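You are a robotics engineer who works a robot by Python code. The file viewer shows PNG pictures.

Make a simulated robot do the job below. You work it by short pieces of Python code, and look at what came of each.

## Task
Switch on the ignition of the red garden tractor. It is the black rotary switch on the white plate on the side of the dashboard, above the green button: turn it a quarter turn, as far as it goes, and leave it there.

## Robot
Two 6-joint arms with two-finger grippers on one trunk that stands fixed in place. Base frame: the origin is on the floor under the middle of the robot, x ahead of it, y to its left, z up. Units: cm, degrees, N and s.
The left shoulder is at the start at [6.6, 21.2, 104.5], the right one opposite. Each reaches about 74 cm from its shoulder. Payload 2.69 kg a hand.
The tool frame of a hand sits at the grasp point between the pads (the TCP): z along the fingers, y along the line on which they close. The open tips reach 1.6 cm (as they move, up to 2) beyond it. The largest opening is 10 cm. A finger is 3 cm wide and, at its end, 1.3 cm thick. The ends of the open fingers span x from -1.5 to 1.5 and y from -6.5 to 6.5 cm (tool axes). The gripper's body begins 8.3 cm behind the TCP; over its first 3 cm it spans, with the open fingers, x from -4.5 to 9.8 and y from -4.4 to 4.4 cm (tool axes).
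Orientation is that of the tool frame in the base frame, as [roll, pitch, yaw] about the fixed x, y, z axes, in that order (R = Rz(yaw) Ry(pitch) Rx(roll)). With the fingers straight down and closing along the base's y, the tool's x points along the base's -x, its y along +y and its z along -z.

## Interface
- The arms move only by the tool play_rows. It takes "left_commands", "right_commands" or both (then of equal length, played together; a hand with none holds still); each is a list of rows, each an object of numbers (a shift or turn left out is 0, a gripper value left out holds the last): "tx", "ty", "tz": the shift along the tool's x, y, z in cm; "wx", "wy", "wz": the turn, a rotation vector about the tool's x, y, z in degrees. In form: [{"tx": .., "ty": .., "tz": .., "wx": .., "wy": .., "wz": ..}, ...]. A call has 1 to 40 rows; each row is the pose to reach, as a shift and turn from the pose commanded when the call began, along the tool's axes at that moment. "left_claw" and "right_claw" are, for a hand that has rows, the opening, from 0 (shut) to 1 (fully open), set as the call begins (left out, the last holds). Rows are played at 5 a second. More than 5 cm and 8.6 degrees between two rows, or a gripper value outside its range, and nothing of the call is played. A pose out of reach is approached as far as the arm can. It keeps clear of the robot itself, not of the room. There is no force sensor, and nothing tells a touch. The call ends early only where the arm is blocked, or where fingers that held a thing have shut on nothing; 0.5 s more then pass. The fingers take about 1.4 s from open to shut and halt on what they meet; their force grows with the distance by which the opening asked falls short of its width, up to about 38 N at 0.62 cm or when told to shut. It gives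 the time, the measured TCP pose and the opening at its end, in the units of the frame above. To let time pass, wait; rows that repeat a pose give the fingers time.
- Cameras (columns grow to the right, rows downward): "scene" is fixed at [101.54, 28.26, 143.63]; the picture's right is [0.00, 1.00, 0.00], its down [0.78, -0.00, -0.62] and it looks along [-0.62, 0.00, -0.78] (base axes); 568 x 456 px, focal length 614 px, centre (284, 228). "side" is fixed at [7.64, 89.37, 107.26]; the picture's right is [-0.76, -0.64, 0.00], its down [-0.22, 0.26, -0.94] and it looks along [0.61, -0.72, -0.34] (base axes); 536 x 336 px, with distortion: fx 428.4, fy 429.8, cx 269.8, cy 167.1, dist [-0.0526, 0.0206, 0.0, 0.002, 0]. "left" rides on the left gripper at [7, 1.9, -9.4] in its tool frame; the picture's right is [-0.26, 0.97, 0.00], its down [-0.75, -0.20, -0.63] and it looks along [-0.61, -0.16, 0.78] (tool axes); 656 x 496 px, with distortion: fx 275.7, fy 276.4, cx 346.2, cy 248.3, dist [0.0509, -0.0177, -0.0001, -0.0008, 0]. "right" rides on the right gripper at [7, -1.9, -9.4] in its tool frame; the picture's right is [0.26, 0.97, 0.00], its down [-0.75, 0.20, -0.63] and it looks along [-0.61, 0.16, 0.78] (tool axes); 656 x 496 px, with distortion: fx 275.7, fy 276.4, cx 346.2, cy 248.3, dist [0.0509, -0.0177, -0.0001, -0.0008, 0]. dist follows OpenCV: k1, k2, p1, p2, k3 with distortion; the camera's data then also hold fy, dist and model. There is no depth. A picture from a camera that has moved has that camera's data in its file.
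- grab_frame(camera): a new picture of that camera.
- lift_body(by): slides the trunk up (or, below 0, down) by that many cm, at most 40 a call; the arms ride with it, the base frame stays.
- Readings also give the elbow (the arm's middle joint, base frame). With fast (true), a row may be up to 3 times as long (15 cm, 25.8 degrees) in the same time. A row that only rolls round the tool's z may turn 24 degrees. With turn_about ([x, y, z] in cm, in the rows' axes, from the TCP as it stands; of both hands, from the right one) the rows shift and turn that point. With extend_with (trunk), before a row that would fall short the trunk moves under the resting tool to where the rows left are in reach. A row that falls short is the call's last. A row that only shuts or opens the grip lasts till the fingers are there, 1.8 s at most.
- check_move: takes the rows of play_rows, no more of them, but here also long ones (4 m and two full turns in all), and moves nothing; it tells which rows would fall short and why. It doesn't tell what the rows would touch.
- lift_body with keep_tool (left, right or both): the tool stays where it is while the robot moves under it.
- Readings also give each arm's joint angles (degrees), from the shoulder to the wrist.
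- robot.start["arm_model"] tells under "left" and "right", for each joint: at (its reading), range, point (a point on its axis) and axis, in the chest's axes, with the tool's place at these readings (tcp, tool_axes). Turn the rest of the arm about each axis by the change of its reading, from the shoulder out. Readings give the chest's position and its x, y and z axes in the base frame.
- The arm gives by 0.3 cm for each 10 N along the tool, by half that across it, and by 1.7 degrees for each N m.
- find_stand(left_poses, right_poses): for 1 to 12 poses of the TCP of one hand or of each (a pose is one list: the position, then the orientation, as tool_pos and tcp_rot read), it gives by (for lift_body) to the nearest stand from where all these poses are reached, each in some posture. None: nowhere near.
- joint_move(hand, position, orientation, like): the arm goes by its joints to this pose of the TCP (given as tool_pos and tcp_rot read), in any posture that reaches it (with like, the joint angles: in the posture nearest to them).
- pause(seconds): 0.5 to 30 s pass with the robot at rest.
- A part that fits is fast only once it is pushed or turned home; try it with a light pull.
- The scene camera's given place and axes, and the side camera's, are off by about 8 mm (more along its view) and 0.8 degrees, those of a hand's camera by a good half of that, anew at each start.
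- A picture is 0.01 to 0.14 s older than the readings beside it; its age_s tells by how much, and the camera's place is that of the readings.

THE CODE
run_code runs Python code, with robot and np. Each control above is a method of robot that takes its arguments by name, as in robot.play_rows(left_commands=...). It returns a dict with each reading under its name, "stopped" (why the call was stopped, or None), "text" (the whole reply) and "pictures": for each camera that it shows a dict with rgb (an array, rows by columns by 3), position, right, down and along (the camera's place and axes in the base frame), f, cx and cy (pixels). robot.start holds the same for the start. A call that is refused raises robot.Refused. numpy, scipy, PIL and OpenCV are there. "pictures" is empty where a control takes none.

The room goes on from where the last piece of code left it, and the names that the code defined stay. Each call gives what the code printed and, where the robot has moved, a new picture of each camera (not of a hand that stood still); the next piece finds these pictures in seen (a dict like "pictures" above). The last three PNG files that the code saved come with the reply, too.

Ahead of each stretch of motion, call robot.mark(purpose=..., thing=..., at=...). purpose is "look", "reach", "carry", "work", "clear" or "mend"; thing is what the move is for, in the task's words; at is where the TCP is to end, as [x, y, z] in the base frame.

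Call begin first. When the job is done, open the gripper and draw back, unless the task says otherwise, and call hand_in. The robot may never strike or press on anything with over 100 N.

Request:
begin()

```text
The code runs in /workdir/runs/start0.
t: 0.0
left_tool_pos: [27.26, 37.17, 80.93]
left_tcp_rot: [-180.0, 0.1, 179.9]
left_opening: 10.01
left_joint angles: [-12.0, 95.2, 0.0, 119.6, -91.0, 77.3, -153.3]
left_elbow: [7.88, 50.13, 106.81]
right_tool_pos: [54.38, 2.46, 92.13]
right_tcp_rot: [179.9, 0.1, -180.0]
right_opening: 10.01
right_joint angles: [87.0, -0.6, 0.0, 34.5, -162.8, 115.2, -154.0]
right_elbow: [36.05, -11.44, 105.05]
trunk travel left (down, up): [-60.3, 33.7]
chest position: [-0.21, -0.02, 104.37]
chest axes: [[1.0, 0.0004, -0.0001], [-0.0004, 1.0, -0.0002], [0.0001, 0.0002, 1.0]]
at 0 s; pictures: scene, right, left, side
```

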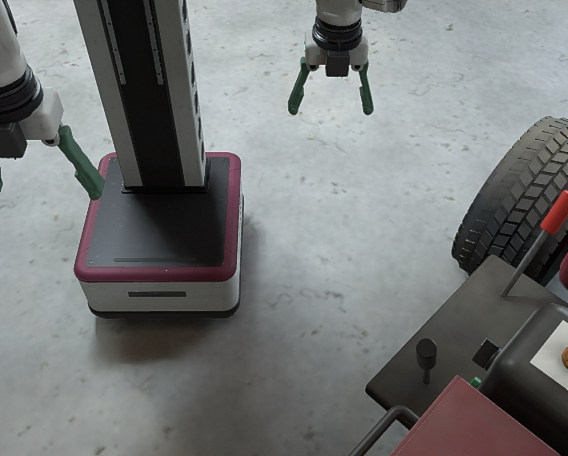

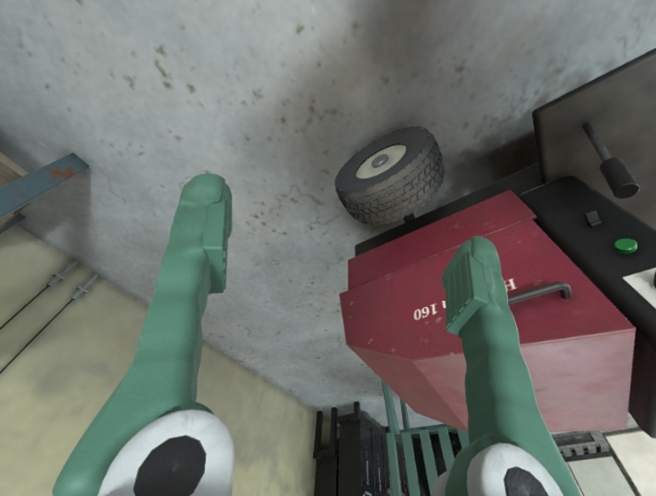

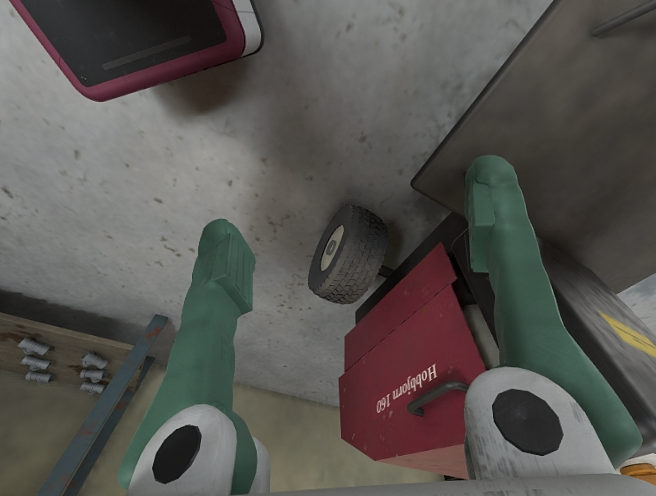

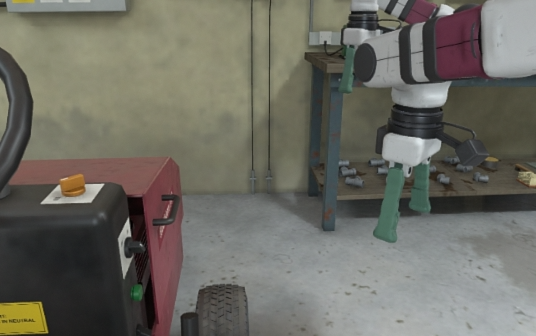

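```python
from PIL import Image
import cv2, json
S=robot.start
print(S.keys())
P=S['pictures']
for k,p in P.items():
    print(k,{a:(b if a!='rgb' else b.shape) for a,b in p.items()})
print(S['arm_model'])
def crop(p,box,sc,name):
    im=Image.fromarray(p['rgb']).crop(box)
    im=im.resize((im.width*sc,im.height*sc),Image.BICUBIC); im.save(name)
crop(P['side'],(80,180,220,336),7,'a.png')
crop(P['scene'],(400,280,568,456),6,'b.png')
crop(P['right'],(536,170,656,350),6,'c.png')
```

```text
dict_keys(['stopped', 'text', 't', 'left_tool_pos', 'left_tcp_rot', 'left_opening', 'left_joint angles', 'left_elbow', 'right_tool_pos', 'right_tcp_rot', 'right_opening', 'right_joint angles', 'right_elbow', 'trunk travel left (down, up)', 'chest position', 'chest axes', 'pictures', 'arm_model'])
scene {'position': array([101.54,  28.26, 143.63]), 'right': array([0.0047, 1.    , 0.    ]), 'down': array([ 0.7827, -0.0036, -0.6224]), 'along': array([-0.6224,  0.0029, -0.7827]), 'f': 613.5, 'cx': 284.0, 'cy': 228.0, 'age_s': 0.088, 'rgb': (456, 568, 3)}
right {'position': array([ 47.23,   0.43, 101.57]), 'right': array([-0.2586,  0.966 ,  0.001 ]), 'down': array([0.7497, 0.2   , 0.6309]), 'along': array([ 0.6092,  0.1639, -0.7759]), 'f': 275.7, 'cx': 346.2, 'cy': 248.3, 'fy': 276.4, 'dist': array([ 0.0509, -0.0177, -0.0001, -0.0008,  0.    ]), 'model': 'radial', 'age_s': 0.036, 'rgb': (496, 656, 3)}
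left {'position': array([20.26, 39.  , 90.55]), 'right': array([ 0.2584,  0.966 , -0.0016]), 'down': array([ 0.7507, -0.1996,  0.6297]), 'along': array([ 0.6081, -0.1639, -0.7768]), 'f': 275.7, 'cx': 346.2, 'cy': 248.3, 'fy': 276.4, 'dist': array([ 0.0509, -0.0177, -0.0001, -0.0008,  0.    ]), 'model': 'radial', 'age_s': 0.033, 'rgb': (496, 656, 3)}
side {'position': array([  7.64,  89.37, 107.26]), 'right': array([-0.7648, -0.6442,  0.    ]), 'down': array([-0.2197,  0.2608, -0.9401]), 'along': array([ 0.6056, -0.719 , -0.341 ]), 'f': 428.4, 'cx': 269.8, 'cy': 167.1, 'fy': 429.8, 'dist': array([-0.0526,  0.0206,  0.    ,  0.002 ,  0.    ]), 'model': 'radial', 'age_s': 0.112, 'rgb': (336, 536, 3)}
{'left': {'at': [-12.02, 95.16, 0.0, 119.6, -90.96, 77.31, -153.32], 'range': [[-66.0, 170.0], [-23.0, 147.0], [0.0, 0.0], [2.0, 144.0], [-164.0, 164.0], [-115.0, 115.0], [-172.0, 172.0]], 'point': [[6.98, 14.78, 0.01], [6.59, 21.19, 0.05], [6.21, 29.77, 0.87], [8.03, 49.97, 2.22], [15.83, 49.14, 0.53], [27.23, 37.05, -2.99], [27.23, 37.05, -8.49]], 'axis': [[0.0, -0.9553, -0.2957], [0.9781, 0.0616, -0.1988], [0.0, 0.0, 0.0], [-0.2035, 0.0838, -0.9755], [-0.8719, 0.4377, 0.2195], [0.4487, 0.8937, 0.0003], [-0.0002, -0.0002, 1.0]], 'slides': [False, False, False, False, False, False, False], 'tcp': [27.23, 37.05, -23.49], 'tool_axes': [[-1.0, -0.0003, -0.0002], [-0.0003, 1.0, 0.0002], [0.0002, 0.0002, -1.0]]}, 'right': {'at': [87.04, -0.64, 0.0, 34.5, -162.8, 115.16, -153.99], 'range': [[-66.0, 170.0], [-23.0, 147.0], [0.0, 0.0], [2.0, 144.0], [-164.0, 164.0], [-115.0, 115.0], [-172.0, 172.0]], 'point': [[6.98, -14.82, 0.0], [8.88, -20.71, 1.72], [17.08, -18.32, 0.54], [36.37, -11.91, 0.4], [43.86, -9.16, 1.24], [54.37, 2.29, 8.09], [54.38, 2.3, 2.59]], 'axis': [[0.0, -0.9554, 0.2953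], [-0.0516, -0.2949, -0.9541], [0.0, 0.0, 0.0], [0.3057, -0.9142, 0.2661], [0.8127, 0.3961, 0.4273], [-0.4387, 0.8986, 0.0014], [0.0015, 0.0023, -1.0]], 'slides': [False, False, False, False, False, False, False], 'tcp': [54.4, 2.34, -12.41], 'tool_axes': [[-1.0, -0.0002, -0.0015], [-0.0002, 1.0, 0.0023], [0.0015, 0.0023, -1.0]]}}
at 0 s; pictures: a.png, b.png, c.png
```

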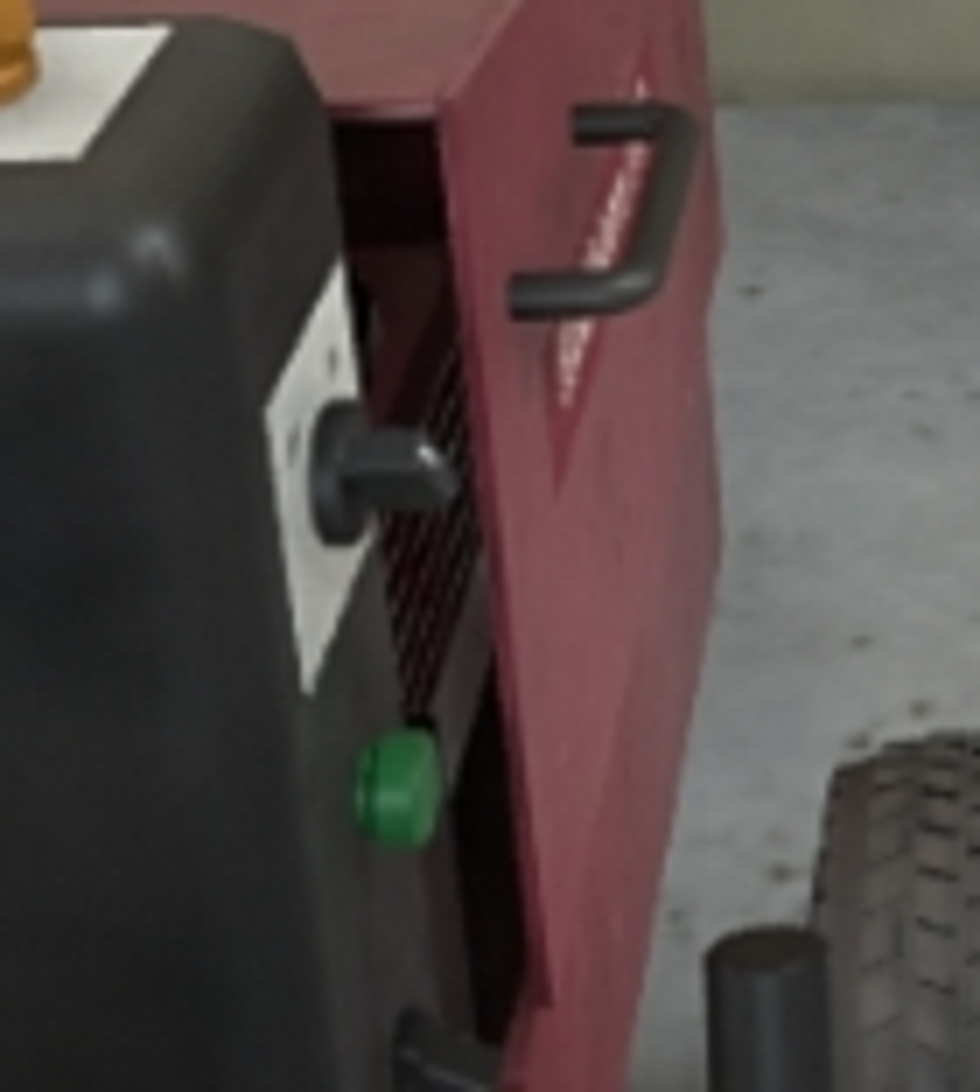

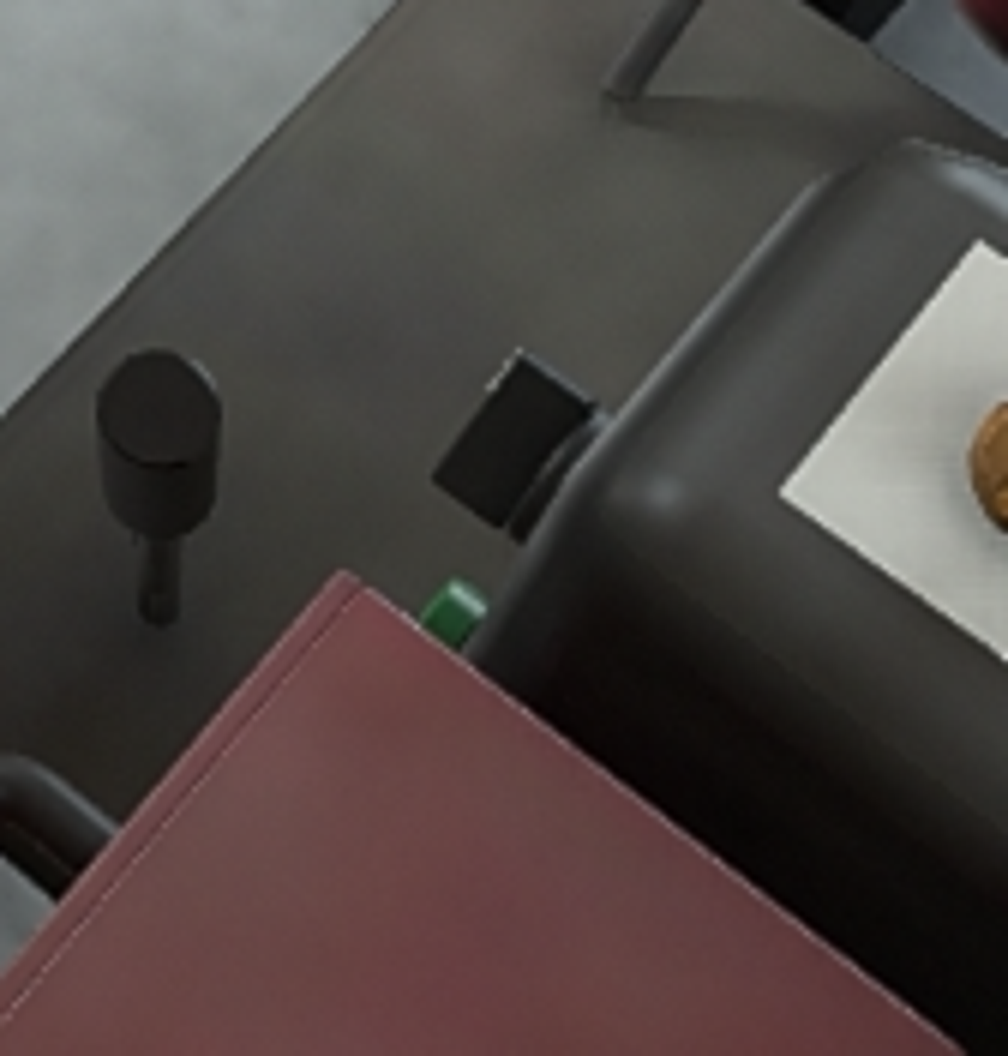

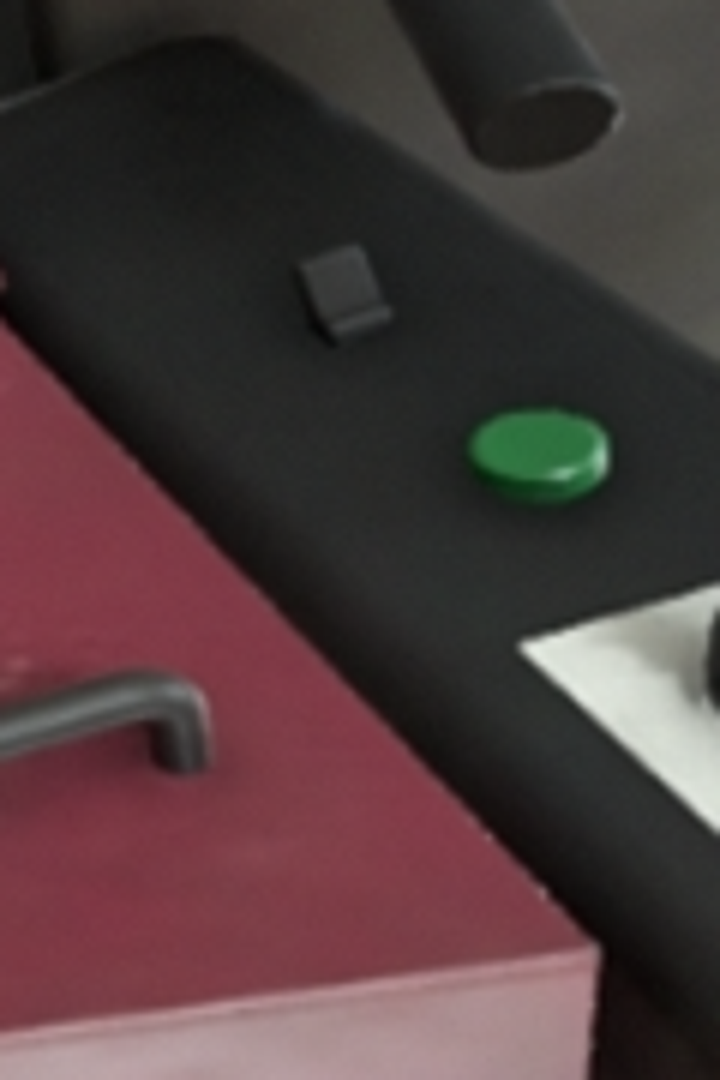

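```python
from scipy.spatial.transform import Rotation as Rot
np.set_printoptions(precision=2,suppress=True)
def Kd(p):
    K=np.array([[p['f'],0,p['cx']],[0,p.get('fy',p['f']),p['cy']],[0,0,1.]])
    return K,np.array(p.get('dist',np.zeros(5)),float)
def ray(p,uv):
    K,d=Kd(p)
    x,y=cv2.undistortPointsIter(np.array([[uv]],float),K,d,None,None,(3,100,1e-9))[0,0]
    v=x*p['right']+y*p['down']+p['along']
    return np.array(p['position'],float),v/np.linalg.norm(v)
def proj(p,X):
    K,d=Kd(p)
    X=np.atleast_2d(X)-p['position']
    C=X@np.array([p['right'],p['down'],p['along']]).T
    return cv2.projectPoints(C,np.zeros(3),np.zeros(3),K,d)[0][:,0]
def tri(obs):
    A=np.zeros((3,3));b=np.zeros(3);R=[ray(p,uv) for p,uv in obs]
    for o,v in R:
        M=np.eye(3)-np.outer(v,v);A+=M;b+=M@o
    X=np.linalg.solve(A,b)
    return X,[round(float(np.linalg.norm(np.cross(X-o,v))),2) for o,v in R]
def onz(p,uv,z):
    o,v=ray(p,uv);return o+v*(z-o[2])/v[2]
a=lambda x,y:(P['side'],(80+x/7-.5,180+y/7-.5))
b=lambda x,y:(P['scene'],(400+x/6-.5,280+y/6-.5))
c=lambda x,y:(P['right'],(536+x/6-.5,170+y/6-.5))
print('green',tri([a(420,788),b(440,603),c(540,445)]))
print('hood corner',tri([a(442,105),b(362,587),c(598,945)]))
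print('lever top',tri([a(768,950),b(158,405),c(545,125)]))
print('wing near tip',tri([a(440,465),b(520,352)]))
print('wing far tip',tri([a(420,430),b(435,480)]))
print('top plate corner',tri([a(80,158),b(980,240)]),tri([a(172,25),b(782,491)]))
print('handle',tri([a(640,290),b(10,770),c(180,690)]))
print('plate front bottom',tri([a(378,530),c(520,645)]))
for uv in [b(362,587),b(965,1050),b(0,1020)]:
    print(onz(*uv,76))
for uv in [b(782,491),b(980,240),b(1005,660)]:
    print(onz(*uv,80))
crop(P['scene'],(284,100,568,456),3,'b.png')
crop(P['side'],(0,0,536,336),2,'a.png')
```

```text
green (array([64.49, 56.08, 61.91]), [0.67, 0.81, 0.26])
hood corner (array([70.41, 49.78, 76.45]), [0.48, 0.73, 0.49])
lever top (array([57.1 , 51.39, 58.13]), [0.74, 1.01, 0.55])
wing near tip (array([62.93, 55.54, 71.25]), [0.5, 0.5])
wing far tip (array([65.8 , 53.74, 70.4 ]), [0.95, 0.95])
top plate corner (array([65.44, 61.75, 80.48]), [0.57, 0.57]) (array([70.83, 56.47, 80.53]), [0.57, 0.57])
handle (array([70.98, 43.94, 68.83]), [0.39, 0.73, 0.56])
plate front bottom (array([68.25, 54.92, 67.02]), [0.03, 0.03])
[70.37 49.15 76.  ]
[79.41 58.45 76.  ]
[78.79 41.01 76.  ]
[70.32 56.18 80.  ]
[64.95 61.46 80.  ]
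[73.7 59.4 80. ]
at 0 s; pictures: b.png, a.png
```

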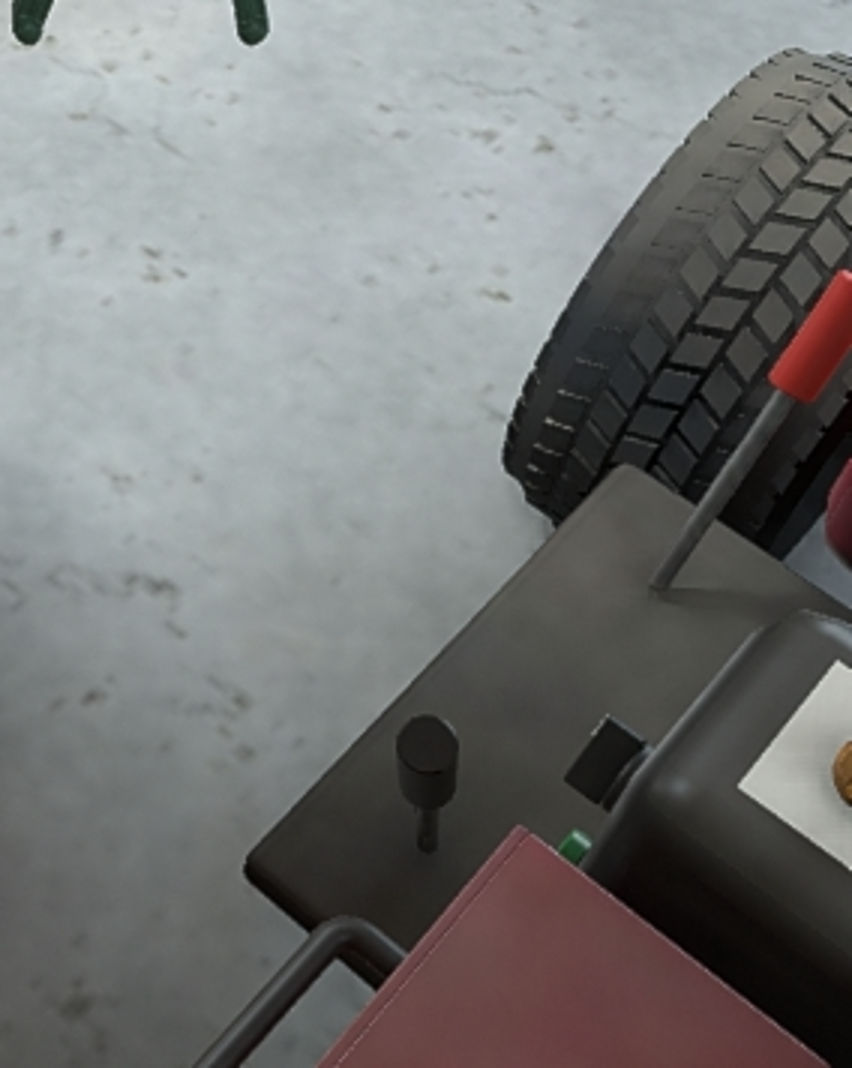

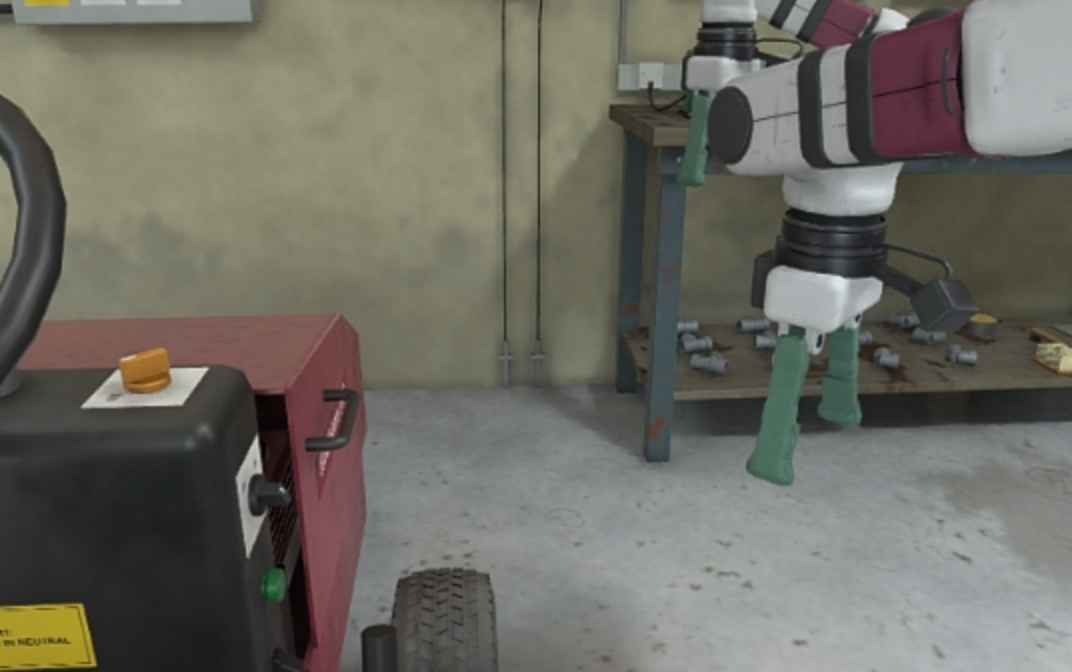

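```python
print('foot corner',tri([(P['scene'],(366,388)),(P['left'],(412,185)),(P['right'],(533,111))]))
print('red lever base',tri([(P['scene'],(503,295)),(P['left'],(595,33))]))
for z in (50,55,60,65): print(z,onz(P['scene'],(566,196),z))
def frame(head,roll=0,pitch=0):
    h=np.radians(head);p=np.radians(pitch)
    z=np.array([np.cos(h)*np.cos(p),np.sin(h)*np.cos(p),-np.sin(p)]);x=np.array([-np.sin(h),np.cos(h),0]);y=np.cross(z,x)
    return Rot.from_matrix(np.c_[x,y,z])*Rot.from_rotvec([0,0,np.radians(roll)])
eul=lambda R:list(map(float,R.as_euler('xyz',degrees=True)))
G=np.array([65.0,55.2,70.5]);R0=frame(45.5);n=R0.as_matrix()[:,2]
poses=[list(G-12*n)+eul(R0),list(G)+eul(R0),list(G)+eul(frame(45.5,45)),list(G)+eul(frame(45.5,90)),list(G-12*n)+eul(frame(45.5,90))]
poses=[[float(v) for v in p] for p in poses]
print(robot.find_stand(left_poses=poses))
M=S['arm_model']['left']
def fk(q,chest):
    T=np.eye(4);pts=[]
    for i in range(7):
        ax=np.array(M['axis'][i]);pt=np.array(M['point'][i])
        pts.append((T@np.r_[pt,1])[:3]+chest)
        if np.linalg.norm(ax)<.1: continue
        R=Rot.from_rotvec(ax/np.linalg.norm(ax)*np.radians(q[i]-M['at'][i])).as_matrix()
        A=np.eye(4);A[:3,:3]=R;A[:3,3]=pt-R@pt;T=T@A
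    return (T@np.r_[M['tcp'],1])[:3]+chest,Rot.from_matrix(T[:3,:3]@np.array(M['tool_axes']).T),pts
from scipy.optimize import least_squares
def ik(p,R,q0,chest):
    def f(q):
        pp,RR,_=fk(q,chest);return np.r_[pp-p,(RR*R.inv()).as_rotvec()*30,q[2]*.1]
    r=least_squares(f,q0);return r.x,np.abs(r.fun).max()
p0=np.array(S['left_tool_pos']);Rs=Rot.from_euler('xyz',S['left_tcp_rot'],degrees=True)
for by in (-15,-20,-25,-30):
    ch=np.array(S['chest position'])+[0,0,by];q=np.array(M['at']);print('by',by)
    ps=p0+[0,0,by];pe=G-12*n
    for s in np.linspace(0,1,11)[1:]:
        q,e=ik(ps+(pe-ps)*s,Rs*Rot.from_rotvec((Rs.inv()*R0).as_rotvec()*s),q,ch)
        if round(s*10)%2==0: print(q,round(e,2))
    for r in (0,45,90):
        q,e=ik(G,frame(45.5,r),q,ch);print('G',r,q,round(e,2),fk(q,ch)[2][3])
```

```text
foot corner (array([52.03, 45.33, 32.14]), [1.07, 0.74, 0.38])
red lever base (array([32.41, 75.23, 34.46]), [0.8, 0.8])
50 [19.04 86.01 50.  ]
55 [23.44 82.93 55.  ]
60 [27.85 79.84 60.  ]
65 [32.26 76.76 65.  ]
solution.py:74: UserWarning: Gimbal lock detected. Setting third angle to zero since it is not possible to uniquely determine all angles.
{'stopped': None, 'text': 'by: -30.0', 'by': -30.0, 'pictures': {}}
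by -15
[   9.91   73.18    0.    121.24 -118.53  108.35 -158.72] 0.0
[  16.68   60.21    0.    123.09 -147.94  117.81 -177.  ] 0.0
[  16.67   48.87   -0.    122.52 -177.67  109.9  -197.84] 0.0
[  15.35   39.63    0.    115.1  -199.43   87.55 -209.51] 0.0
[  17.19   34.35    0.    100.21 -217.55   60.47 -208.64] 0.0
G 0 [  37.28   38.29    0.     58.46 -222.85   38.38 -196.66] 0.0 [26.37 36.78 74.01]
G 45 [  37.28   38.29    0.     58.45 -222.86   38.38 -241.66] 0.0 [26.37 36.78 74.01]
G 90 [  37.28   38.29   -0.     58.45 -222.87   38.38 -286.65] 0.0 [26.37 36.78 74.01]
by -20
[  11.05   74.78   -0.    121.31 -116.47  108.66 -158.06] 0.0
[  19.51   62.84   -0.    123.24 -144.09  119.73 -175.81] 0.0
[  20.66   53.      0.    123.57 -172.69  114.23 -197.02] 0.0
[  19.39   44.8     0.    118.07 -194.05   94.13 -210.67] 0.0
[  20.2    40.      0.    105.53 -209.71   67.4  -213.42] 0.0
G 0 [  37.77   42.69   -0.     65.79 -211.54   43.25 -206.57] 0.0 [26.02 38.46 70.43]
G 45 [  37.77   42.68    0.     65.79 -211.54   43.24 -251.57] 0.0 [26.02 38.46 70.43]
G 90 [  37.77   42.68   -0.     65.79 -211.55   43.24 -296.56] 0.0 [26.02 38.46 70.43]
by -25
[  12.22   76.33   -0.    121.31 -114.44  108.96 -157.5 ] 0.0
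[  22.48   65.27    0.    123.11 -140.41  121.53 -174.91] 0.0
[  25.03   56.82   -0.    123.88 -167.76  117.96 -196.43] 0.0
[  24.23   49.88    0.    119.75 -188.53   99.94 -211.5 ] 0.0
[  24.5    45.75    0.    108.94 -202.5    73.9  -216.89] 0.0
G 0 [  40.08   46.71    0.     70.07 -203.15   47.72 -213.77] 0.0 [26.22 39.73 67.4 ]
G 45 [  40.08   46.71    0.     70.07 -203.16   47.72 -258.76] 0.0 [26.22 39.73 67.4 ]
G 90 [  40.08   46.71    0.     70.07 -203.16   47.72 -303.76] 0.0 [26.22 39.73 67.4 ]
by -30
[  13.43   77.83   -0.    121.23 -112.46  109.28 -157.03] 0.0
[  25.6    67.46    0.    122.69 -136.99  123.27 -174.35] 0.0
[  29.72   60.18    0.    123.51 -163.19  121.18 -196.31] 0.0
[  29.74   54.51    0.    120.14 -183.14  104.78 -212.45] 0.0
[  29.96   51.17    0.    110.45 -195.77   79.46 -219.78] 0.0
G 0 [  43.82   50.27    0.     72.02 -196.54   51.55 -219.75] 0.0 [26.76 40.6  64.74]
G 45 [  43.82   50.27    0.     72.02 -196.54   51.55 -264.75] 0.0 [26.76 40.6  64.74]
G 90 [  43.82   50.27   -0.     72.02 -196.54   51.55 -309.75] 0.0 [26.76 40.6  64.74]
at 0 s; pictures: scene, side
```

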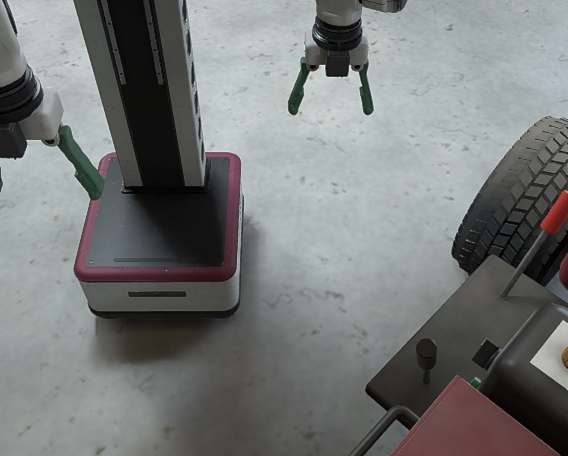

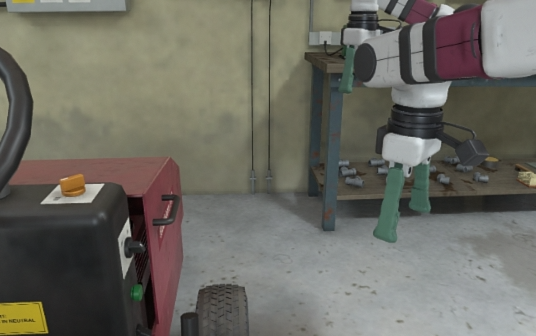

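```python
import warnings; warnings.filterwarnings('ignore')
for p in poses: print(np.array(p),robot.find_stand(left_poses=[p])['text'])
for d in (6,8,10): print(d,robot.find_stand(left_poses=[[float(v) for v in list(G-d*n)+eul(R0)]]+poses[1:4])['text'])
for by in (-10,-15,-20,-25,-30):
    ch=np.array(S['chest position'])+[0,0,by];print('by',by)
    qg,e=ik(G,R0,[37,42,0,65,-31,-43,-26],ch);print(qg,e)
    q,e=ik(G-9*n,R0,qg,ch);print(q,e)
    if by in(-15,-20,-30):
      for s in np.linspace(0,1,9):
        qq=np.array(M['at'])*(1-s)+q*s;pp,RR,pts=fk(qq,ch);print('  ',pp,RR.as_matrix()[:,2],'cam',pp+RR.apply([7,1.9,-9.4]),'el',pts[3])
```

```text
[ 56.59  46.64  70.5   90.     0.   135.5 ] by: -20.0
[ 65.   55.2  70.5  90.    0.  135.5] by: -30.0
[ 65.   55.2  70.5  90.  -45.  135.5] by: -30.0
[  65.    55.2   70.5 -134.5  -90.     0. ] by: -30.0
[  56.59   46.64   70.5  -134.5   -90.      0.  ] by: -20.0
6 by: -30.0
8 by: -30.0
10 by: -30.0
by -10
[  50.01   33.08   -0.      0.01 -121.52  -33.45   67.19] 0.10480615983432529
[ 21.96  23.22   0.    57.73 -77.42 -40.16  13.6 ] 2.7061686225238196e-13
by -15
[ 40.26  32.44  -0.    29.48 -86.23 -29.8   28.97] 9.933842082254785e-09
[ 22.55  24.27   0.    68.93 -63.84 -43.6   -3.34] 1.0051959264956167e-10
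   [27.02 37.03 65.88] [ 0.  0. -1.] cam [20.02 38.93 75.28] el [ 7.82 49.95 91.59]
   [35.11 33.49 66.9 ] [ 0.31 -0.26 -0.91] cam [25.39 34.22 73.68] el [ 7.87 49.97 87.28]
   [42.8  31.98 70.35] [ 0.6  -0.41 -0.69] cam [32.16 30.77 75.47] el [ 8.57 49.3  83.  ]
   [49.24 32.96 74.83] [ 0.82 -0.42 -0.39] cam [38.74 30.3  79.69] el [ 9.85 47.95 78.92]
   [53.98 36.17 78.7 ] [ 0.95 -0.28 -0.09] cam [43.8  33.3  84.09] el [11.63 45.92 75.21]
   [57.01 40.7  80.58] [ 0.99 -0.05  0.12] cam [46.76 38.72 86.23] el [13.79 43.25 72.01]
   [58.6 45.2 79.7] [0.95 0.24 0.21] cam [47.85 44.29 84.66] el [16.18 39.99 69.42]
   [59.08 48.27 76.08] [0.85 0.51 0.16] cam [47.74 47.59 79.53] el [18.63 36.21 67.53]
   [58.69 48.78 70.5 ] [ 0.7   0.71 -0.  ] cam [47.11 46.98 72.4 ] el [20.99 32.01 66.39]
by -20
[ 39.69  33.04  -0.    42.35 -65.62 -32.47   5.54] 7.102651800039439e-13
[ 24.77  25.97   0.    77.84 -52.79 -48.81 -17.03] 8.047729149751603e-11
   [27.02 37.03 60.88] [ 0.  0. -1.] cam [20.02 38.93 70.28] el [ 7.82 49.95 86.59]
   [35.01 32.5  62.44] [ 0.31 -0.29 -0.91] cam [25.23 33.77 69.05] el [ 7.94 49.97 82.39]
   [42.6  30.14 66.88] [ 0.6  -0.46 -0.65] cam [31.65 29.79 71.46] el [ 8.73 49.34 78.23]
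   [48.87 30.65 72.63] [ 0.82 -0.48 -0.32] cam [37.81 28.8  76.52] el [10.13 48.05 74.27]
   [53.41 33.87 77.79] [ 0.94 -0.34  0.01] cam [42.52 31.49 81.89] el [12.04 46.11 70.68]
   [56.27 38.87 80.66] [ 0.97 -0.08  0.23] cam [45.39 36.94 84.99] el [14.34 43.53 67.59]
   [57.86 44.1  80.28] [0.92 0.23 0.3 ] cam [46.7  42.95 84.17] el [16.87 40.38 65.12]
   [58.59 47.86 76.6 ] [0.83 0.52 0.22] cam [47.1  46.92 79.45] el [19.48 36.72 63.34]
   [58.69 48.78 70.5 ] [ 0.7   0.71 -0.  ] cam [47.11 46.98 72.4 ] el [21.98 32.62 62.29]
by -25
[ 41.51  34.37   0.    51.31 -50.82 -37.05 -11.65] 1.8312185101621026e-10
[ 28.34  28.31  -0.    84.58 -44.01 -54.91 -27.59] 1.2150280781497713e-12
by -30
[ 44.94  36.2   -0.    57.14 -40.41 -42.05 -24.  ] 8.242295734817162e-13
[ 33.1   31.08   0.    89.14 -37.   -61.16 -35.71] 6.827871601444713e-14
   [27.02 37.03 50.88] [ 0.  0. -1.] cam [20.02 38.93 60.28] el [ 7.82 49.95 76.59]
   [35.34 31.14 53.65] [ 0.33 -0.33 -0.89] cam [25.39 33.13 59.82] el [ 8.2  49.98 72.73]
   [42.92 27.76 60.15] [ 0.62 -0.53 -0.58] cam [31.56 28.49 63.52] el [ 9.33 49.44 68.93]
   [48.74 27.9  68.35] [ 0.82 -0.55 -0.18] cam [37.06 26.98 70.23] el [11.12 48.31 65.37]
   [52.53 31.51 75.75] [ 0.91 -0.38  0.19] cam [40.95 29.45 77.37] el [13.49 46.58 62.21]
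   [54.73 37.4  80.19] [ 0.9  -0.08  0.42] cam [43.24 35.08 82.07] el [16.27 44.26 59.59]
   [56.14 43.61 80.51] [0.85 0.26 0.46] cam [44.61 41.61 82.51] el [19.3  41.39 57.62]
   [57.41 47.96 76.85] [0.78 0.55 0.3 ] cam [45.81 46.27 78.72] el [22.4  37.99 56.35]
   [58.69 48.78 70.5 ] [0.7  0.71 0.  ] cam [47.11 46.98 72.4 ] el [25.37 34.16 55.81]
at 0 s; pictures: scene, side
```

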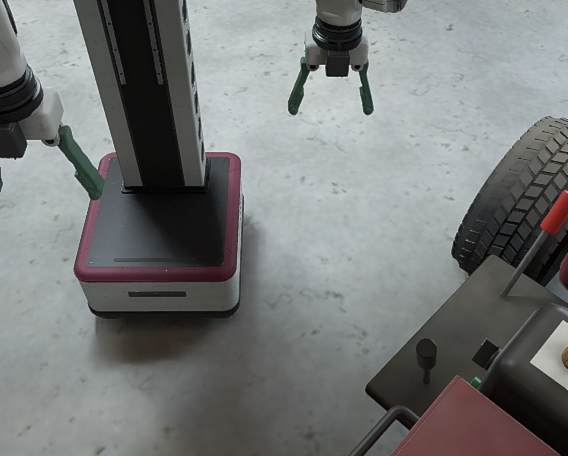

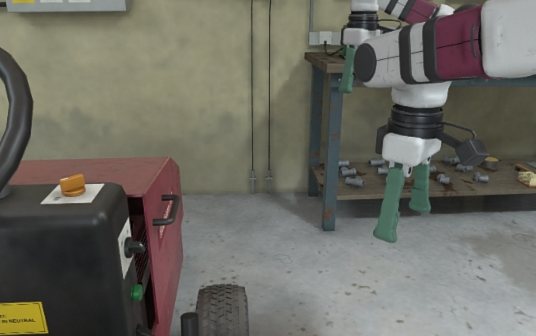

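```python
pre=G-10*n
ch=np.array(S['chest position'])+[0,0,-30]
q,e=ik(pre,R0,[33,31,0,89,-37,-61,-36],ch);q[2]=0
robot.mark(purpose="reach",thing="black rotary ignition switch",at=[float(v) for v in G])
r=robot.lift_body(by=-30);print(r['text'])
if not r['stopped']:
    r=robot.joint_move(hand='left',position=[float(v) for v in pre],orientation=eul(R0),like=[float(v) for v in q]);print(r['text'])
```

```text
t: 4.1
left_tool_pos: [27.18, 37.1, 51.01]
left_tcp_rot: [-180.0, 0.1, 179.9]
left_opening: 10.01
left_joint angles: [-12.3, 95.8, 0.0, 119.7, -90.5, 76.8, -153.3]
left_elbow: [8.07, 50.09, 76.86]
right_tool_pos: [54.35, 2.32, 62.2]
right_tcp_rot: [179.9, 0.1, -180.0]
right_opening: 10.01
right_joint angles: [87.2, -0.6, 0.0, 34.3, -162.7, 115.2, -154.0]
right_elbow: [36.25, -11.92, 75.16]
trunk travel left (down, up): [-30.3, 63.7]
chest position: [0.07, 0.02, 74.42]
chest axes: [[1.0, 0.0, 0.0], [0.0, 1.0, 0.0], [0.0, 0.0, 1.0]]
Traceback (most recent call last):
  File "code5", line 8, in <module>
    r=robot.joint_move(hand='left',position=[float(v) for v in pre],orientation=eul(R0),like=[float(v) for v in q]);print(r['text'])
Refused: it found no way there; nothing moved
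at 4 s; pictures: scene, right, left, side
```

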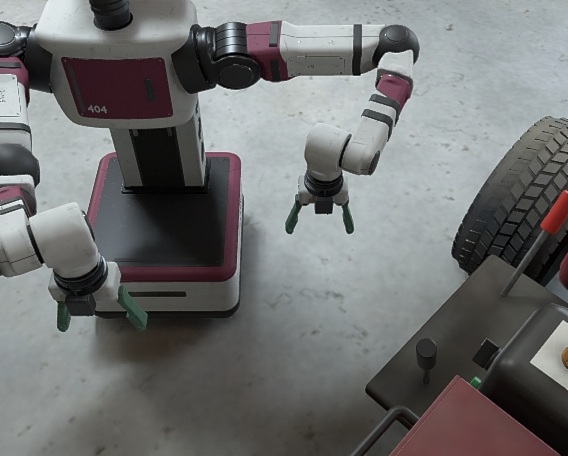

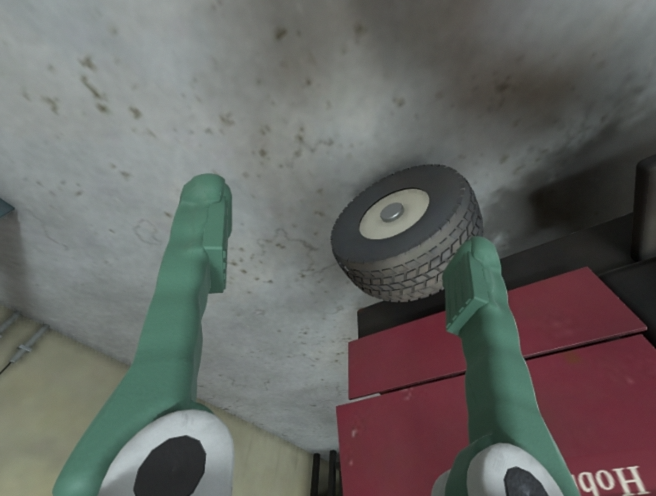

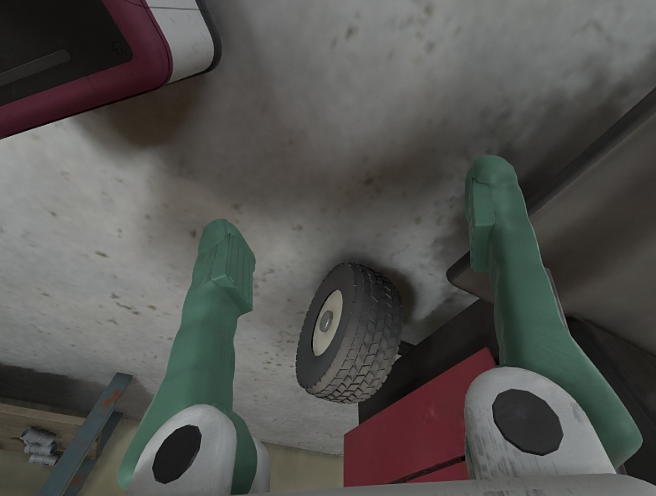

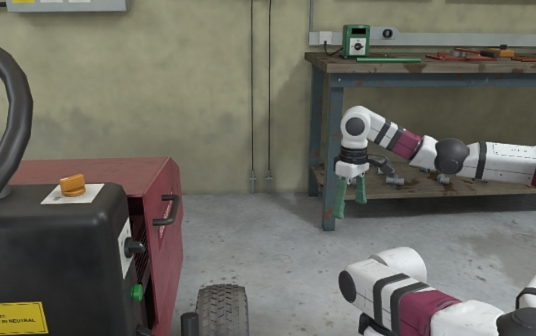

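```python
cur=r
def pose(r): return np.array(r['left_tool_pos']),Rot.from_euler('xyz',r['left_tcp_rot'],degrees=True)
def rows(pc,Rc,lst):
    out=[]
    for p,R in lst:
        t=Rc.inv().apply(p-pc);w=np.degrees((Rc.inv()*R).as_rotvec())
        out.append(dict(zip(['tx','ty','tz','wx','wy','wz'],map(float,np.r_[t,w]))))
    return out
pc,Rc=pose(cur)
lin=[(pc+(pre-pc)*s,Rc*Rot.from_rotvec((Rc.inv()*R0).as_rotvec()*s)) for s in np.linspace(0,1,17)[1:]]
print(robot.check_move(left_commands=rows(pc,Rc,lin))['text'])
ch=np.array(cur['chest position']);qc=np.array(cur['left_joint angles'])
print(fk(qc,ch)[0])
q,e=ik(pre,R0,[33,31,0,89,-37,-61,-36],ch);q[2]=0;print(q)
jp=[fk(qc+(q-qc)*s,ch)[:2] for s in np.linspace(0,1,33)[1:]]
print(robot.check_move(left_commands=rows(pc,Rc,jp))['text'])
u=(pre-pc)/np.linalg.norm(pre-pc)
print([round(float(np.linalg.norm(np.cross(p-pc,u))),1) for p,_ in jp])
print([round(float(np.degrees((jp[i][1].inv()*jp[i+1][1]).magnitude())),1) for i in range(len(jp)-1)])
```

```text
left hand would fall short: row 5, 6, 7, 8, 9, 10, 11, 12, 13, 14, 15, 16 (row 5: joint 5 at its end (1 is at the shoulder); short by 1.0 cm and 3.0 degrees; another posture of the arm reaches the last pose; with extend_with the robot looks for a place from which the rows are in reach)
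[27.25 37.04 51.04]
[ 31.73  30.26   0.    92.76 -37.22 -63.16 -36.99]
left hand would fall short: row 22 (row 22: joint 4 at its end (1 is at the shoulder); short by 1.5 cm and 323.0 degrees; another posture of the arm reaches the last pose; with extend_with the robot looks for a place from which the rows are in reach)
[2.4, 4.6, 6.7, 8.6, 10.4, 12.0, 13.4, 14.6, 15.6, 16.5, 17.1, 17.6, 17.8, 17.9, 17.9, 17.6, 17.3, 16.8, 16.2, 15.4, 14.6, 13.6, 12.6, 11.5, 10.3, 9.0, 7.7, 6.3, 4.8, 3.2, 1.6, 0.0]
[8.6, 8.6, 8.7, 8.7, 8.7, 8.8, 8.8, 8.8, 8.9, 8.9, 8.9, 8.9, 9.0, 9.0, 9.0, 9.0, 9.0, 9.0, 9.0, 8.9, 8.9, 8.9, 8.8, 8.7, 8.7, 8.6, 8.5, 8.3, 8.2, 8.1, 7.9]
at 4 s; pictures: scene, side
```

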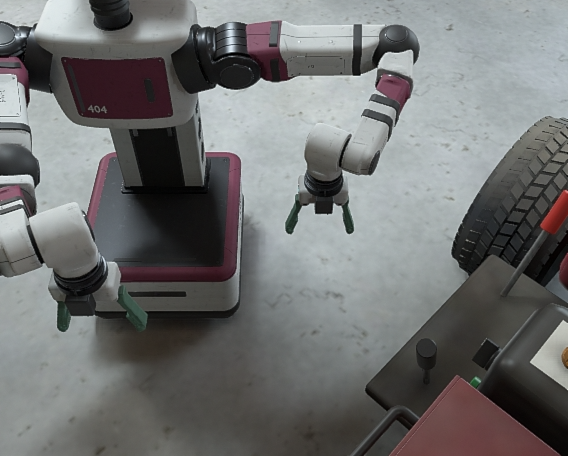

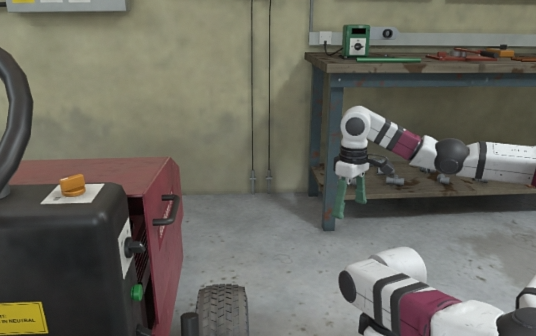

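```python
def dev(pt,Rt):
    q,e=ik(pt,Rt,[33,31,0,89,-37,-61,-36],ch);q[2]=0
    ss=np.linspace(0,1,33);L=[fk(qc+(q-qc)*s,ch) for s in ss];u=(pt-pc)/np.linalg.norm(pt-pc)
    return q,max(np.linalg.norm(np.cross(l[0]-pc,u)) for l in L),max(np.linalg.norm(l[0]-(pc+(pt-pc)*s)) for l,s in zip(L,ss))
for d in (10,14,18,22):
  for hd,pit in ((45.5,0),(30,0),(30,15),(20,10),(15,0),(45.5,15)):
    q,d1,d2=dev(G-d*n,frame(hd,0,pit));print(d,hd,pit,q,round(d1,1),round(d2,1))
def detJ(q):
    p,R,_=fk(q,ch);J=[]
    for i in (0,1,3,4,5,6):
        qq=np.array(q,float);qq[i]+=.01;p2,R2,_=fk(qq,ch);J.append(np.r_[(p2-p)/30,(R2*R.inv()).as_rotvec()]/np.radians(.01))
    return np.linalg.det(np.array(J))
q=dev(pre,R0)[0]
print([round(detJ(qc+(q-qc)*s),2) for s in np.linspace(0,1,33)])
```

```text
10 45.5 0 [ 31.73  30.26   0.    92.76 -37.22 -63.16 -36.99] 17.9 21.5
10 30 0 [ 23.94  39.79   0.   100.93 -18.47 -53.26 -39.71] 19.1 21.0
10 30 15 [ 30.64  44.05   0.   104.7    0.06 -73.31 -48.93] 21.3 24.7
10 20 10 [ 22.76  51.17   0.   106.38   7.68 -57.56 -46.94] 20.8 22.8
10 15 0 [ 16.85  51.13   0.   102.48  -0.72 -38.03 -40.34] 18.9 19.8
10 45.5 15 [ 38.61  33.08   0.    95.83 -20.57 -81.12 -46.98] 20.1 25.2
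14 45.5 0 [ 28.84  25.92   0.   102.79 -39.59 -68.77 -41.91] 18.1 22.1
14 30 0 [ 20.78  36.52   0.   111.34 -20.41 -60.35 -42.48] 19.3 21.7
14 30 15 [ 27.99  41.52   0.   115.02  -2.72 -81.25 -48.89] 21.2 25.2
14 20 10 [ 18.98  50.24   0.   116.89   4.73 -64.7  -44.22] 20.7 23.1
14 15 0 [ 12.2   50.54   0.   112.98  -4.32 -44.75 -37.34] 18.9 20.1
14 45.5 15 [ 36.32  29.21   0.   105.7  -24.2  -88.12 -50.07] 19.9 25.7
18 45.5 0 [ 26.79  19.97   0.   111.54 -43.38 -72.76 -47.84] 17.9 22.7
18 30 0 [ 18.81  31.2    0.   120.74 -23.22 -66.64 -47.49] 19.3 22.4
18 30 15 [ 26.85  36.89   0.   124.26  -6.75 -89.23 -51.48] 20.7 25.9
18 20 10 [ 16.76  47.31   0.   126.66   1.66 -72.59 -44.34] 20.4 23.7
18 15 0 [  8.88  48.18   0.   122.94  -7.01 -51.91 -37.68] 19.0 20.6
18 45.5 15 [ 35.11  23.75   0.   114.22 -29.49 -93.9  -54.88] 19.2 26.3
22 45.5 0 [ 25.34  12.08   0.   119.18 -48.52 -74.6  -54.94] 17.3 23.1
22 30 0 [ 17.99  23.2    0.   129.25 -27.08 -71.7  -55.3 ] 19.0 23.2
22 30 15 [ 27.34  29.51   0.   132.41 -12.8  -96.93 -57.57] 19.8 26.7
22 20 10 [ 16.49  41.17   0.   135.77  -2.13 -81.44 -48.44] 19.9 24.5
22 15 0 [  7.22  42.88   0.   132.51  -9.15 -59.57 -42.2 ] 18.9 21.4
22 45.5 15 [ 34.83  16.5    0.   121.54 -36.61 -97.95 -61.58] 18.0 26.8
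[np.float64(-0.11), np.float64(-0.12), np.float64(-0.13), np.float64(-0.14), np.float64(-0.15), np.float64(-0.16), np.float64(-0.17), np.float64(-0.17), np.float64(-0.18), np.float64(-0.18), np.float64(-0.18), np.float64(-0.17), np.float64(-0.17), np.float64(-0.16), np.float64(-0.14), np.float64(-0.12), np.float64(-0.1), np.float64(-0.08), np.float64(-0.05), np.float64(-0.01), np.float64(0.02), np.float64(0.06), np.float64(0.11), np.float64(0.16), np.float64(0.21), np.float64(0.26), np.float64(0.31), np.float64(0.37), np.float64(0.43), np.float64(0.48), np.float64(0.54), np.float64(0.59), np.float64(0.64)]
at 4 s; pictures: none, as the robot has not moved
```

```python
for d,dz in ((10,0),(12,0),(12,-1.5),(15,-2)):
  for hd,ro,pit in ((45.5,0,-8),(45.5,0,-15),(38,0,-10),(45.5,20,0),(45.5,20,-10),(35,0,-15)):
    q,d1,d2=dev(G-d*n+[0,0,dz],frame(hd,ro,pit));print(d,dz,hd,ro,pit,q,round(d1,1),round(d2,1),round(detJ(q),2),fk(q,ch)[2][3])
```

```text
10 0 45.5 0 -8 [ 28.89  29.91   0.    88.41 -48.8  -54.13 -26.59] 16.1 19.2 0.61 [23.94 34.07 54.33]
10 0 45.5 0 -15 [ 27.1   30.53   0.    83.27 -61.38 -48.02 -13.71] 14.2 17.2 0.6 [23.12 34.5  53.99]
10 0 38 0 -10 [ 24.69  33.64   0.    91.03 -44.76 -46.34 -24.25] 16.2 18.3 0.49 [21.87 36.02 54.16]
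10 0 45.5 20 0 [ 31.73  30.26   0.    92.76 -37.22 -63.16 -56.98] 17.9 21.5 0.64 [25.13 33.97 55.24]
10 0 45.5 20 -10 [ 28.31  30.     0.    87.05 -52.16 -52.15 -43.26] 15.6 18.6 0.6 [23.68 34.16 54.19]
10 0 35 0 -15 [ 22.23  35.69   0.    87.62 -53.65 -38.74 -12.26] 14.6 16.4 0.43 [20.64 37.06 54.14]
12 0 45.5 0 -8 [ 27.1   27.91   0.    93.78 -49.09 -56.75 -29.64] 16.4 19.6 0.59 [23.25 33.34 53.38]
12 0 45.5 0 -15 [ 25.08  28.57   0.    88.82 -60.83 -50.25 -17.5 ] 14.7 17.6 0.59 [22.31 33.8  53.  ]
12 0 38 0 -10 [ 22.81  31.78   0.    96.55 -44.53 -49.25 -27.41] 16.6 18.8 0.48 [21.12 35.37 53.22]
12 0 45.5 20 0 [ 30.17  28.27   0.    97.95 -38.22 -66.15 -59.35] 18.1 21.8 0.62 [24.58 33.23 54.32]
12 0 45.5 20 -10 [ 26.46  28.     0.    92.47 -52.22 -54.67 -46.52] 16.0 19.0 0.59 [22.95 33.43 53.23]
12 0 35 0 -15 [ 20.16  33.88   0.    93.38 -52.31 -41.5  -16.38] 15.2 16.9 0.43 [19.79 36.45 53.18]
12 -1.5 45.5 0 -8 [ 25.6   27.12   0.    92.28 -51.54 -55.02 -26.69] 16.1 19.2 0.6 [22.6  33.11 52.8 ]
12 -1.5 45.5 0 -15 [ 23.78  27.93   0.    87.09 -63.84 -49.09 -13.83] 14.2 17.2 0.59 [21.74 33.61 52.53]
12 -1.5 38 0 -10 [ 21.39  30.92   0.    94.83 -47.58 -47.28 -24.17] 16.1 18.3 0.48 [20.5  35.1  52.68]
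12 -1.5 45.5 20 0 [ 28.47  27.33   0.    96.83 -40.08 -64.1  -57.23] 17.9 21.4 0.62 [23.88 32.96 53.62]
12 -1.5 45.5 20 -10 [ 25.    27.26   0.    90.89 -54.84 -53.08 -43.35] 15.6 18.6 0.59 [22.32 33.22 52.68]
12 -1.5 35 0 -15 [ 18.9   33.16   0.    91.41 -56.27 -39.91 -12.13] 14.6 16.4 0.43 [19.23 36.23 52.73]
15 -2 45.5 0 -8 [ 22.59  23.2    0.    99.11 -53.46 -57.38 -30.35] 16.2 19.5 0.56 [21.31 31.55 51.24]
15 -2 45.5 0 -15 [ 20.49  24.22   0.    94.08 -64.91 -51.13 -17.95] 14.5 17.6 0.57 [20.29 32.17 50.96]
15 -2 38 0 -10 [ 18.31  27.1    0.   101.83 -48.87 -49.99 -28.06] 16.4 18.7 0.46 [19.17 33.62 51.12]
15 -2 45.5 20 0 [ 25.77  23.29   0.   103.55 -42.79 -66.91 -60.46] 17.9 21.8 0.58 [22.8  31.35 52.05]
15 -2 45.5 20 -10 [ 21.91  23.38   0.    97.76 -56.52 -55.34 -47.12] 15.7 19.0 0.56 [20.99 31.69 51.12]
15 -2 35 0 -15 [ 15.58  29.56   0.    98.64 -56.43 -42.54 -16.78] 15.1 16.9 0.41 [17.76 34.87 51.17]
at 4 s; pictures: none, as the robot has not moved
```

```python
robot.mark(purpose="reach",thing="black rotary ignition switch",at=[float(v) for v in G])
for d,dz,hd,pit in ((12,-1.0,45.5,-14),(15,-1,42,-18)):
    pt=G-d*n+[0,0,dz];Rt=frame(hd,0,pit);q,d1,d2=dev(pt,Rt);print(q,d1,d2)
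    try:
        cur=robot.joint_move(hand='left',position=[float(v) for v in pt],orientation=eul(Rt),like=[float(v) for v in q]);print(cur['text']);break
    except robot.Refused as ex: print('refused',ex)
```

```text
[ 24.43  27.97   0.    88.47 -60.96 -50.18 -17.07] 14.634747385633796 17.599770782691312
refused it found no way there; nothing moved
[ 19.06  26.91   0.    94.66 -65.64 -47.1  -14.02] 14.303731983694751 16.864201313919686
refused it found no way there; nothing moved
at 4 s; pictures: scene, side
```

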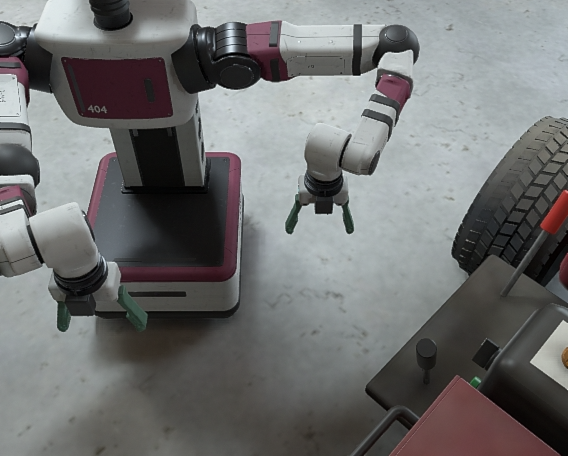

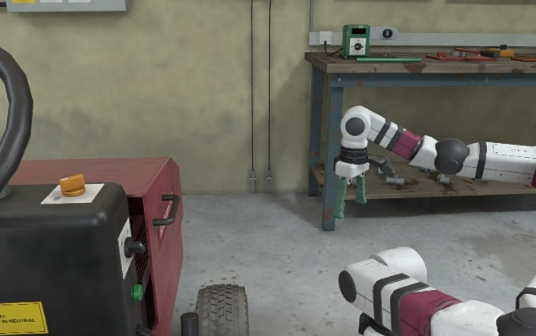

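```python
rng=np.random.default_rng(0);lo,hi=np.array(M['range']).T
def allik(p,R,ch,N=60):
    out=[]
    for _ in range(N):
        q,e=ik(p,R,rng.uniform(lo,hi),ch);q=(q+180)%360-180;q[2]=0
        if e<1e-3 and all(np.abs(q-o).max()>1 for o in out): out.append(q)
    return out
for q in allik(G,R0,ch): print(q,bool(np.all(q>=lo)&np.all(q<=hi)),round(detJ(q),2))
for pt in ([52,42,72],[50,40,68],[47,38,66],[45,38,63]):
    for hd,pit in ((35,-15),(25,-15),(25,-8)):
        q,d1,d2=dev(np.array(pt,float),frame(hd,0,pit));print(pt,hd,pit,q,round(d1,1),round(d2,1),round(detJ(q),2))
```

```text
[  98.     36.78    0.    -36.47   58.03   29.6  -129.4 ] False 0.48
[ -79.93  178.62    0.     37.49 -119.4    30.17 -132.27] False 0.29
[ 44.23  36.29   0.    58.48 -39.86 -42.66 -24.47] True 0.54
[ 43.15  50.57   0.    73.11 163.78  52.13 140.38] True -0.67
[  95.46   47.12    0.    -49.97 -154.61  -36.08   81.59] False -0.55
[-77.67 168.33   0.    59.68  26.09 -40.9   79.33] False -0.46
[-121.09  178.09    0.    -19.25  106.67  -25.47   10.58] False 0.34
[52, 42, 72] 35 -15 [ 16.58  26.32   0.   111.59 -48.36 -50.3  -32.89] 16.7 19.0 0.36
[52, 42, 72] 25 -15 [ 11.57  34.11   0.   114.39 -38.95 -43.31 -28.93] 16.9 18.3 0.27
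[52, 42, 72] 25 -8 [ 13.98  34.92   0.   120.23 -26.14 -54.06 -40.16] 18.4 20.4 0.29
[50, 40, 68] 35 -15 [  9.83  19.21   0.   112.39 -58.4  -45.12 -28.13] 15.6 17.9 0.33
[50, 40, 68] 25 -15 [  5.29  26.47   0.   115.15 -49.23 -38.13 -25.31] 15.8 17.3 0.24
[50, 40, 68] 25 -8 [  7.71  25.6    0.   122.02 -34.09 -48.51 -41.36] 17.7 19.8 0.26
[47, 38, 66] 35 -15 [  3.49  12.48   0.   116.87 -64.71 -41.65 -27.78] 15.3 17.7 0.27
[47, 38, 66] 25 -15 [ -0.85  19.81   0.   119.69 -55.03 -35.2  -25.8 ] 15.6 17.2 0.19
[47, 38, 66] 25 -8 [  1.91  17.26   0.   127.22 -38.23 -45.44 -45.7 ] 17.5 19.8 0.21
[45, 38, 63] 35 -15 [ -3.38  12.31   0.   115.49 -73.59 -38.15 -16.09] 14.6 16.7 0.27
[45, 38, 63] 25 -15 [ -7.67  20.5    0.   117.22 -67.57 -31.26 -10.33] 14.5 15.8 0.19
[45, 38, 63] 25 -8 [ -5.42  15.58   0.   125.52 -45.39 -37.98 -37.87] 16.9 18.7 0.17
at 4 s; pictures: none, as the robot has not moved
```

```python
robot.mark(purpose="reach",thing="black rotary ignition switch",at=[float(v) for v in G])
for pt,hd,pit in (([53,41,71.5],30,-15),([50,39,68],25,-15),([45,38,63],25,-15)):
    pt=np.array(pt,float);Rt=frame(hd,0,pit);q,d1,d2=dev(pt,Rt);print(q,d1,d2)
    try:
        cur=robot.joint_move(hand='left',position=[float(v) for v in pt],orientation=eul(Rt),like=[float(v) for v in q]);print(cur['text']);break
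    except robot.Refused as ex: print('refused',ex)
```

```text
[ 15.85  26.45   0.   111.11 -45.65 -45.52 -32.63] 16.08935266858975 18.263541190497723
refused it found no way there; nothing moved
[  5.99  23.32   0.   116.11 -49.24 -38.11 -28.86] 15.662467037116832 17.425507414781606
refused it found no way there; nothing moved
[ -7.67  20.5    0.   117.22 -67.57 -31.26 -10.33] 14.45843366064726 15.767678554062016
refused it found no way there; nothing moved
at 4 s; pictures: scene, side
```

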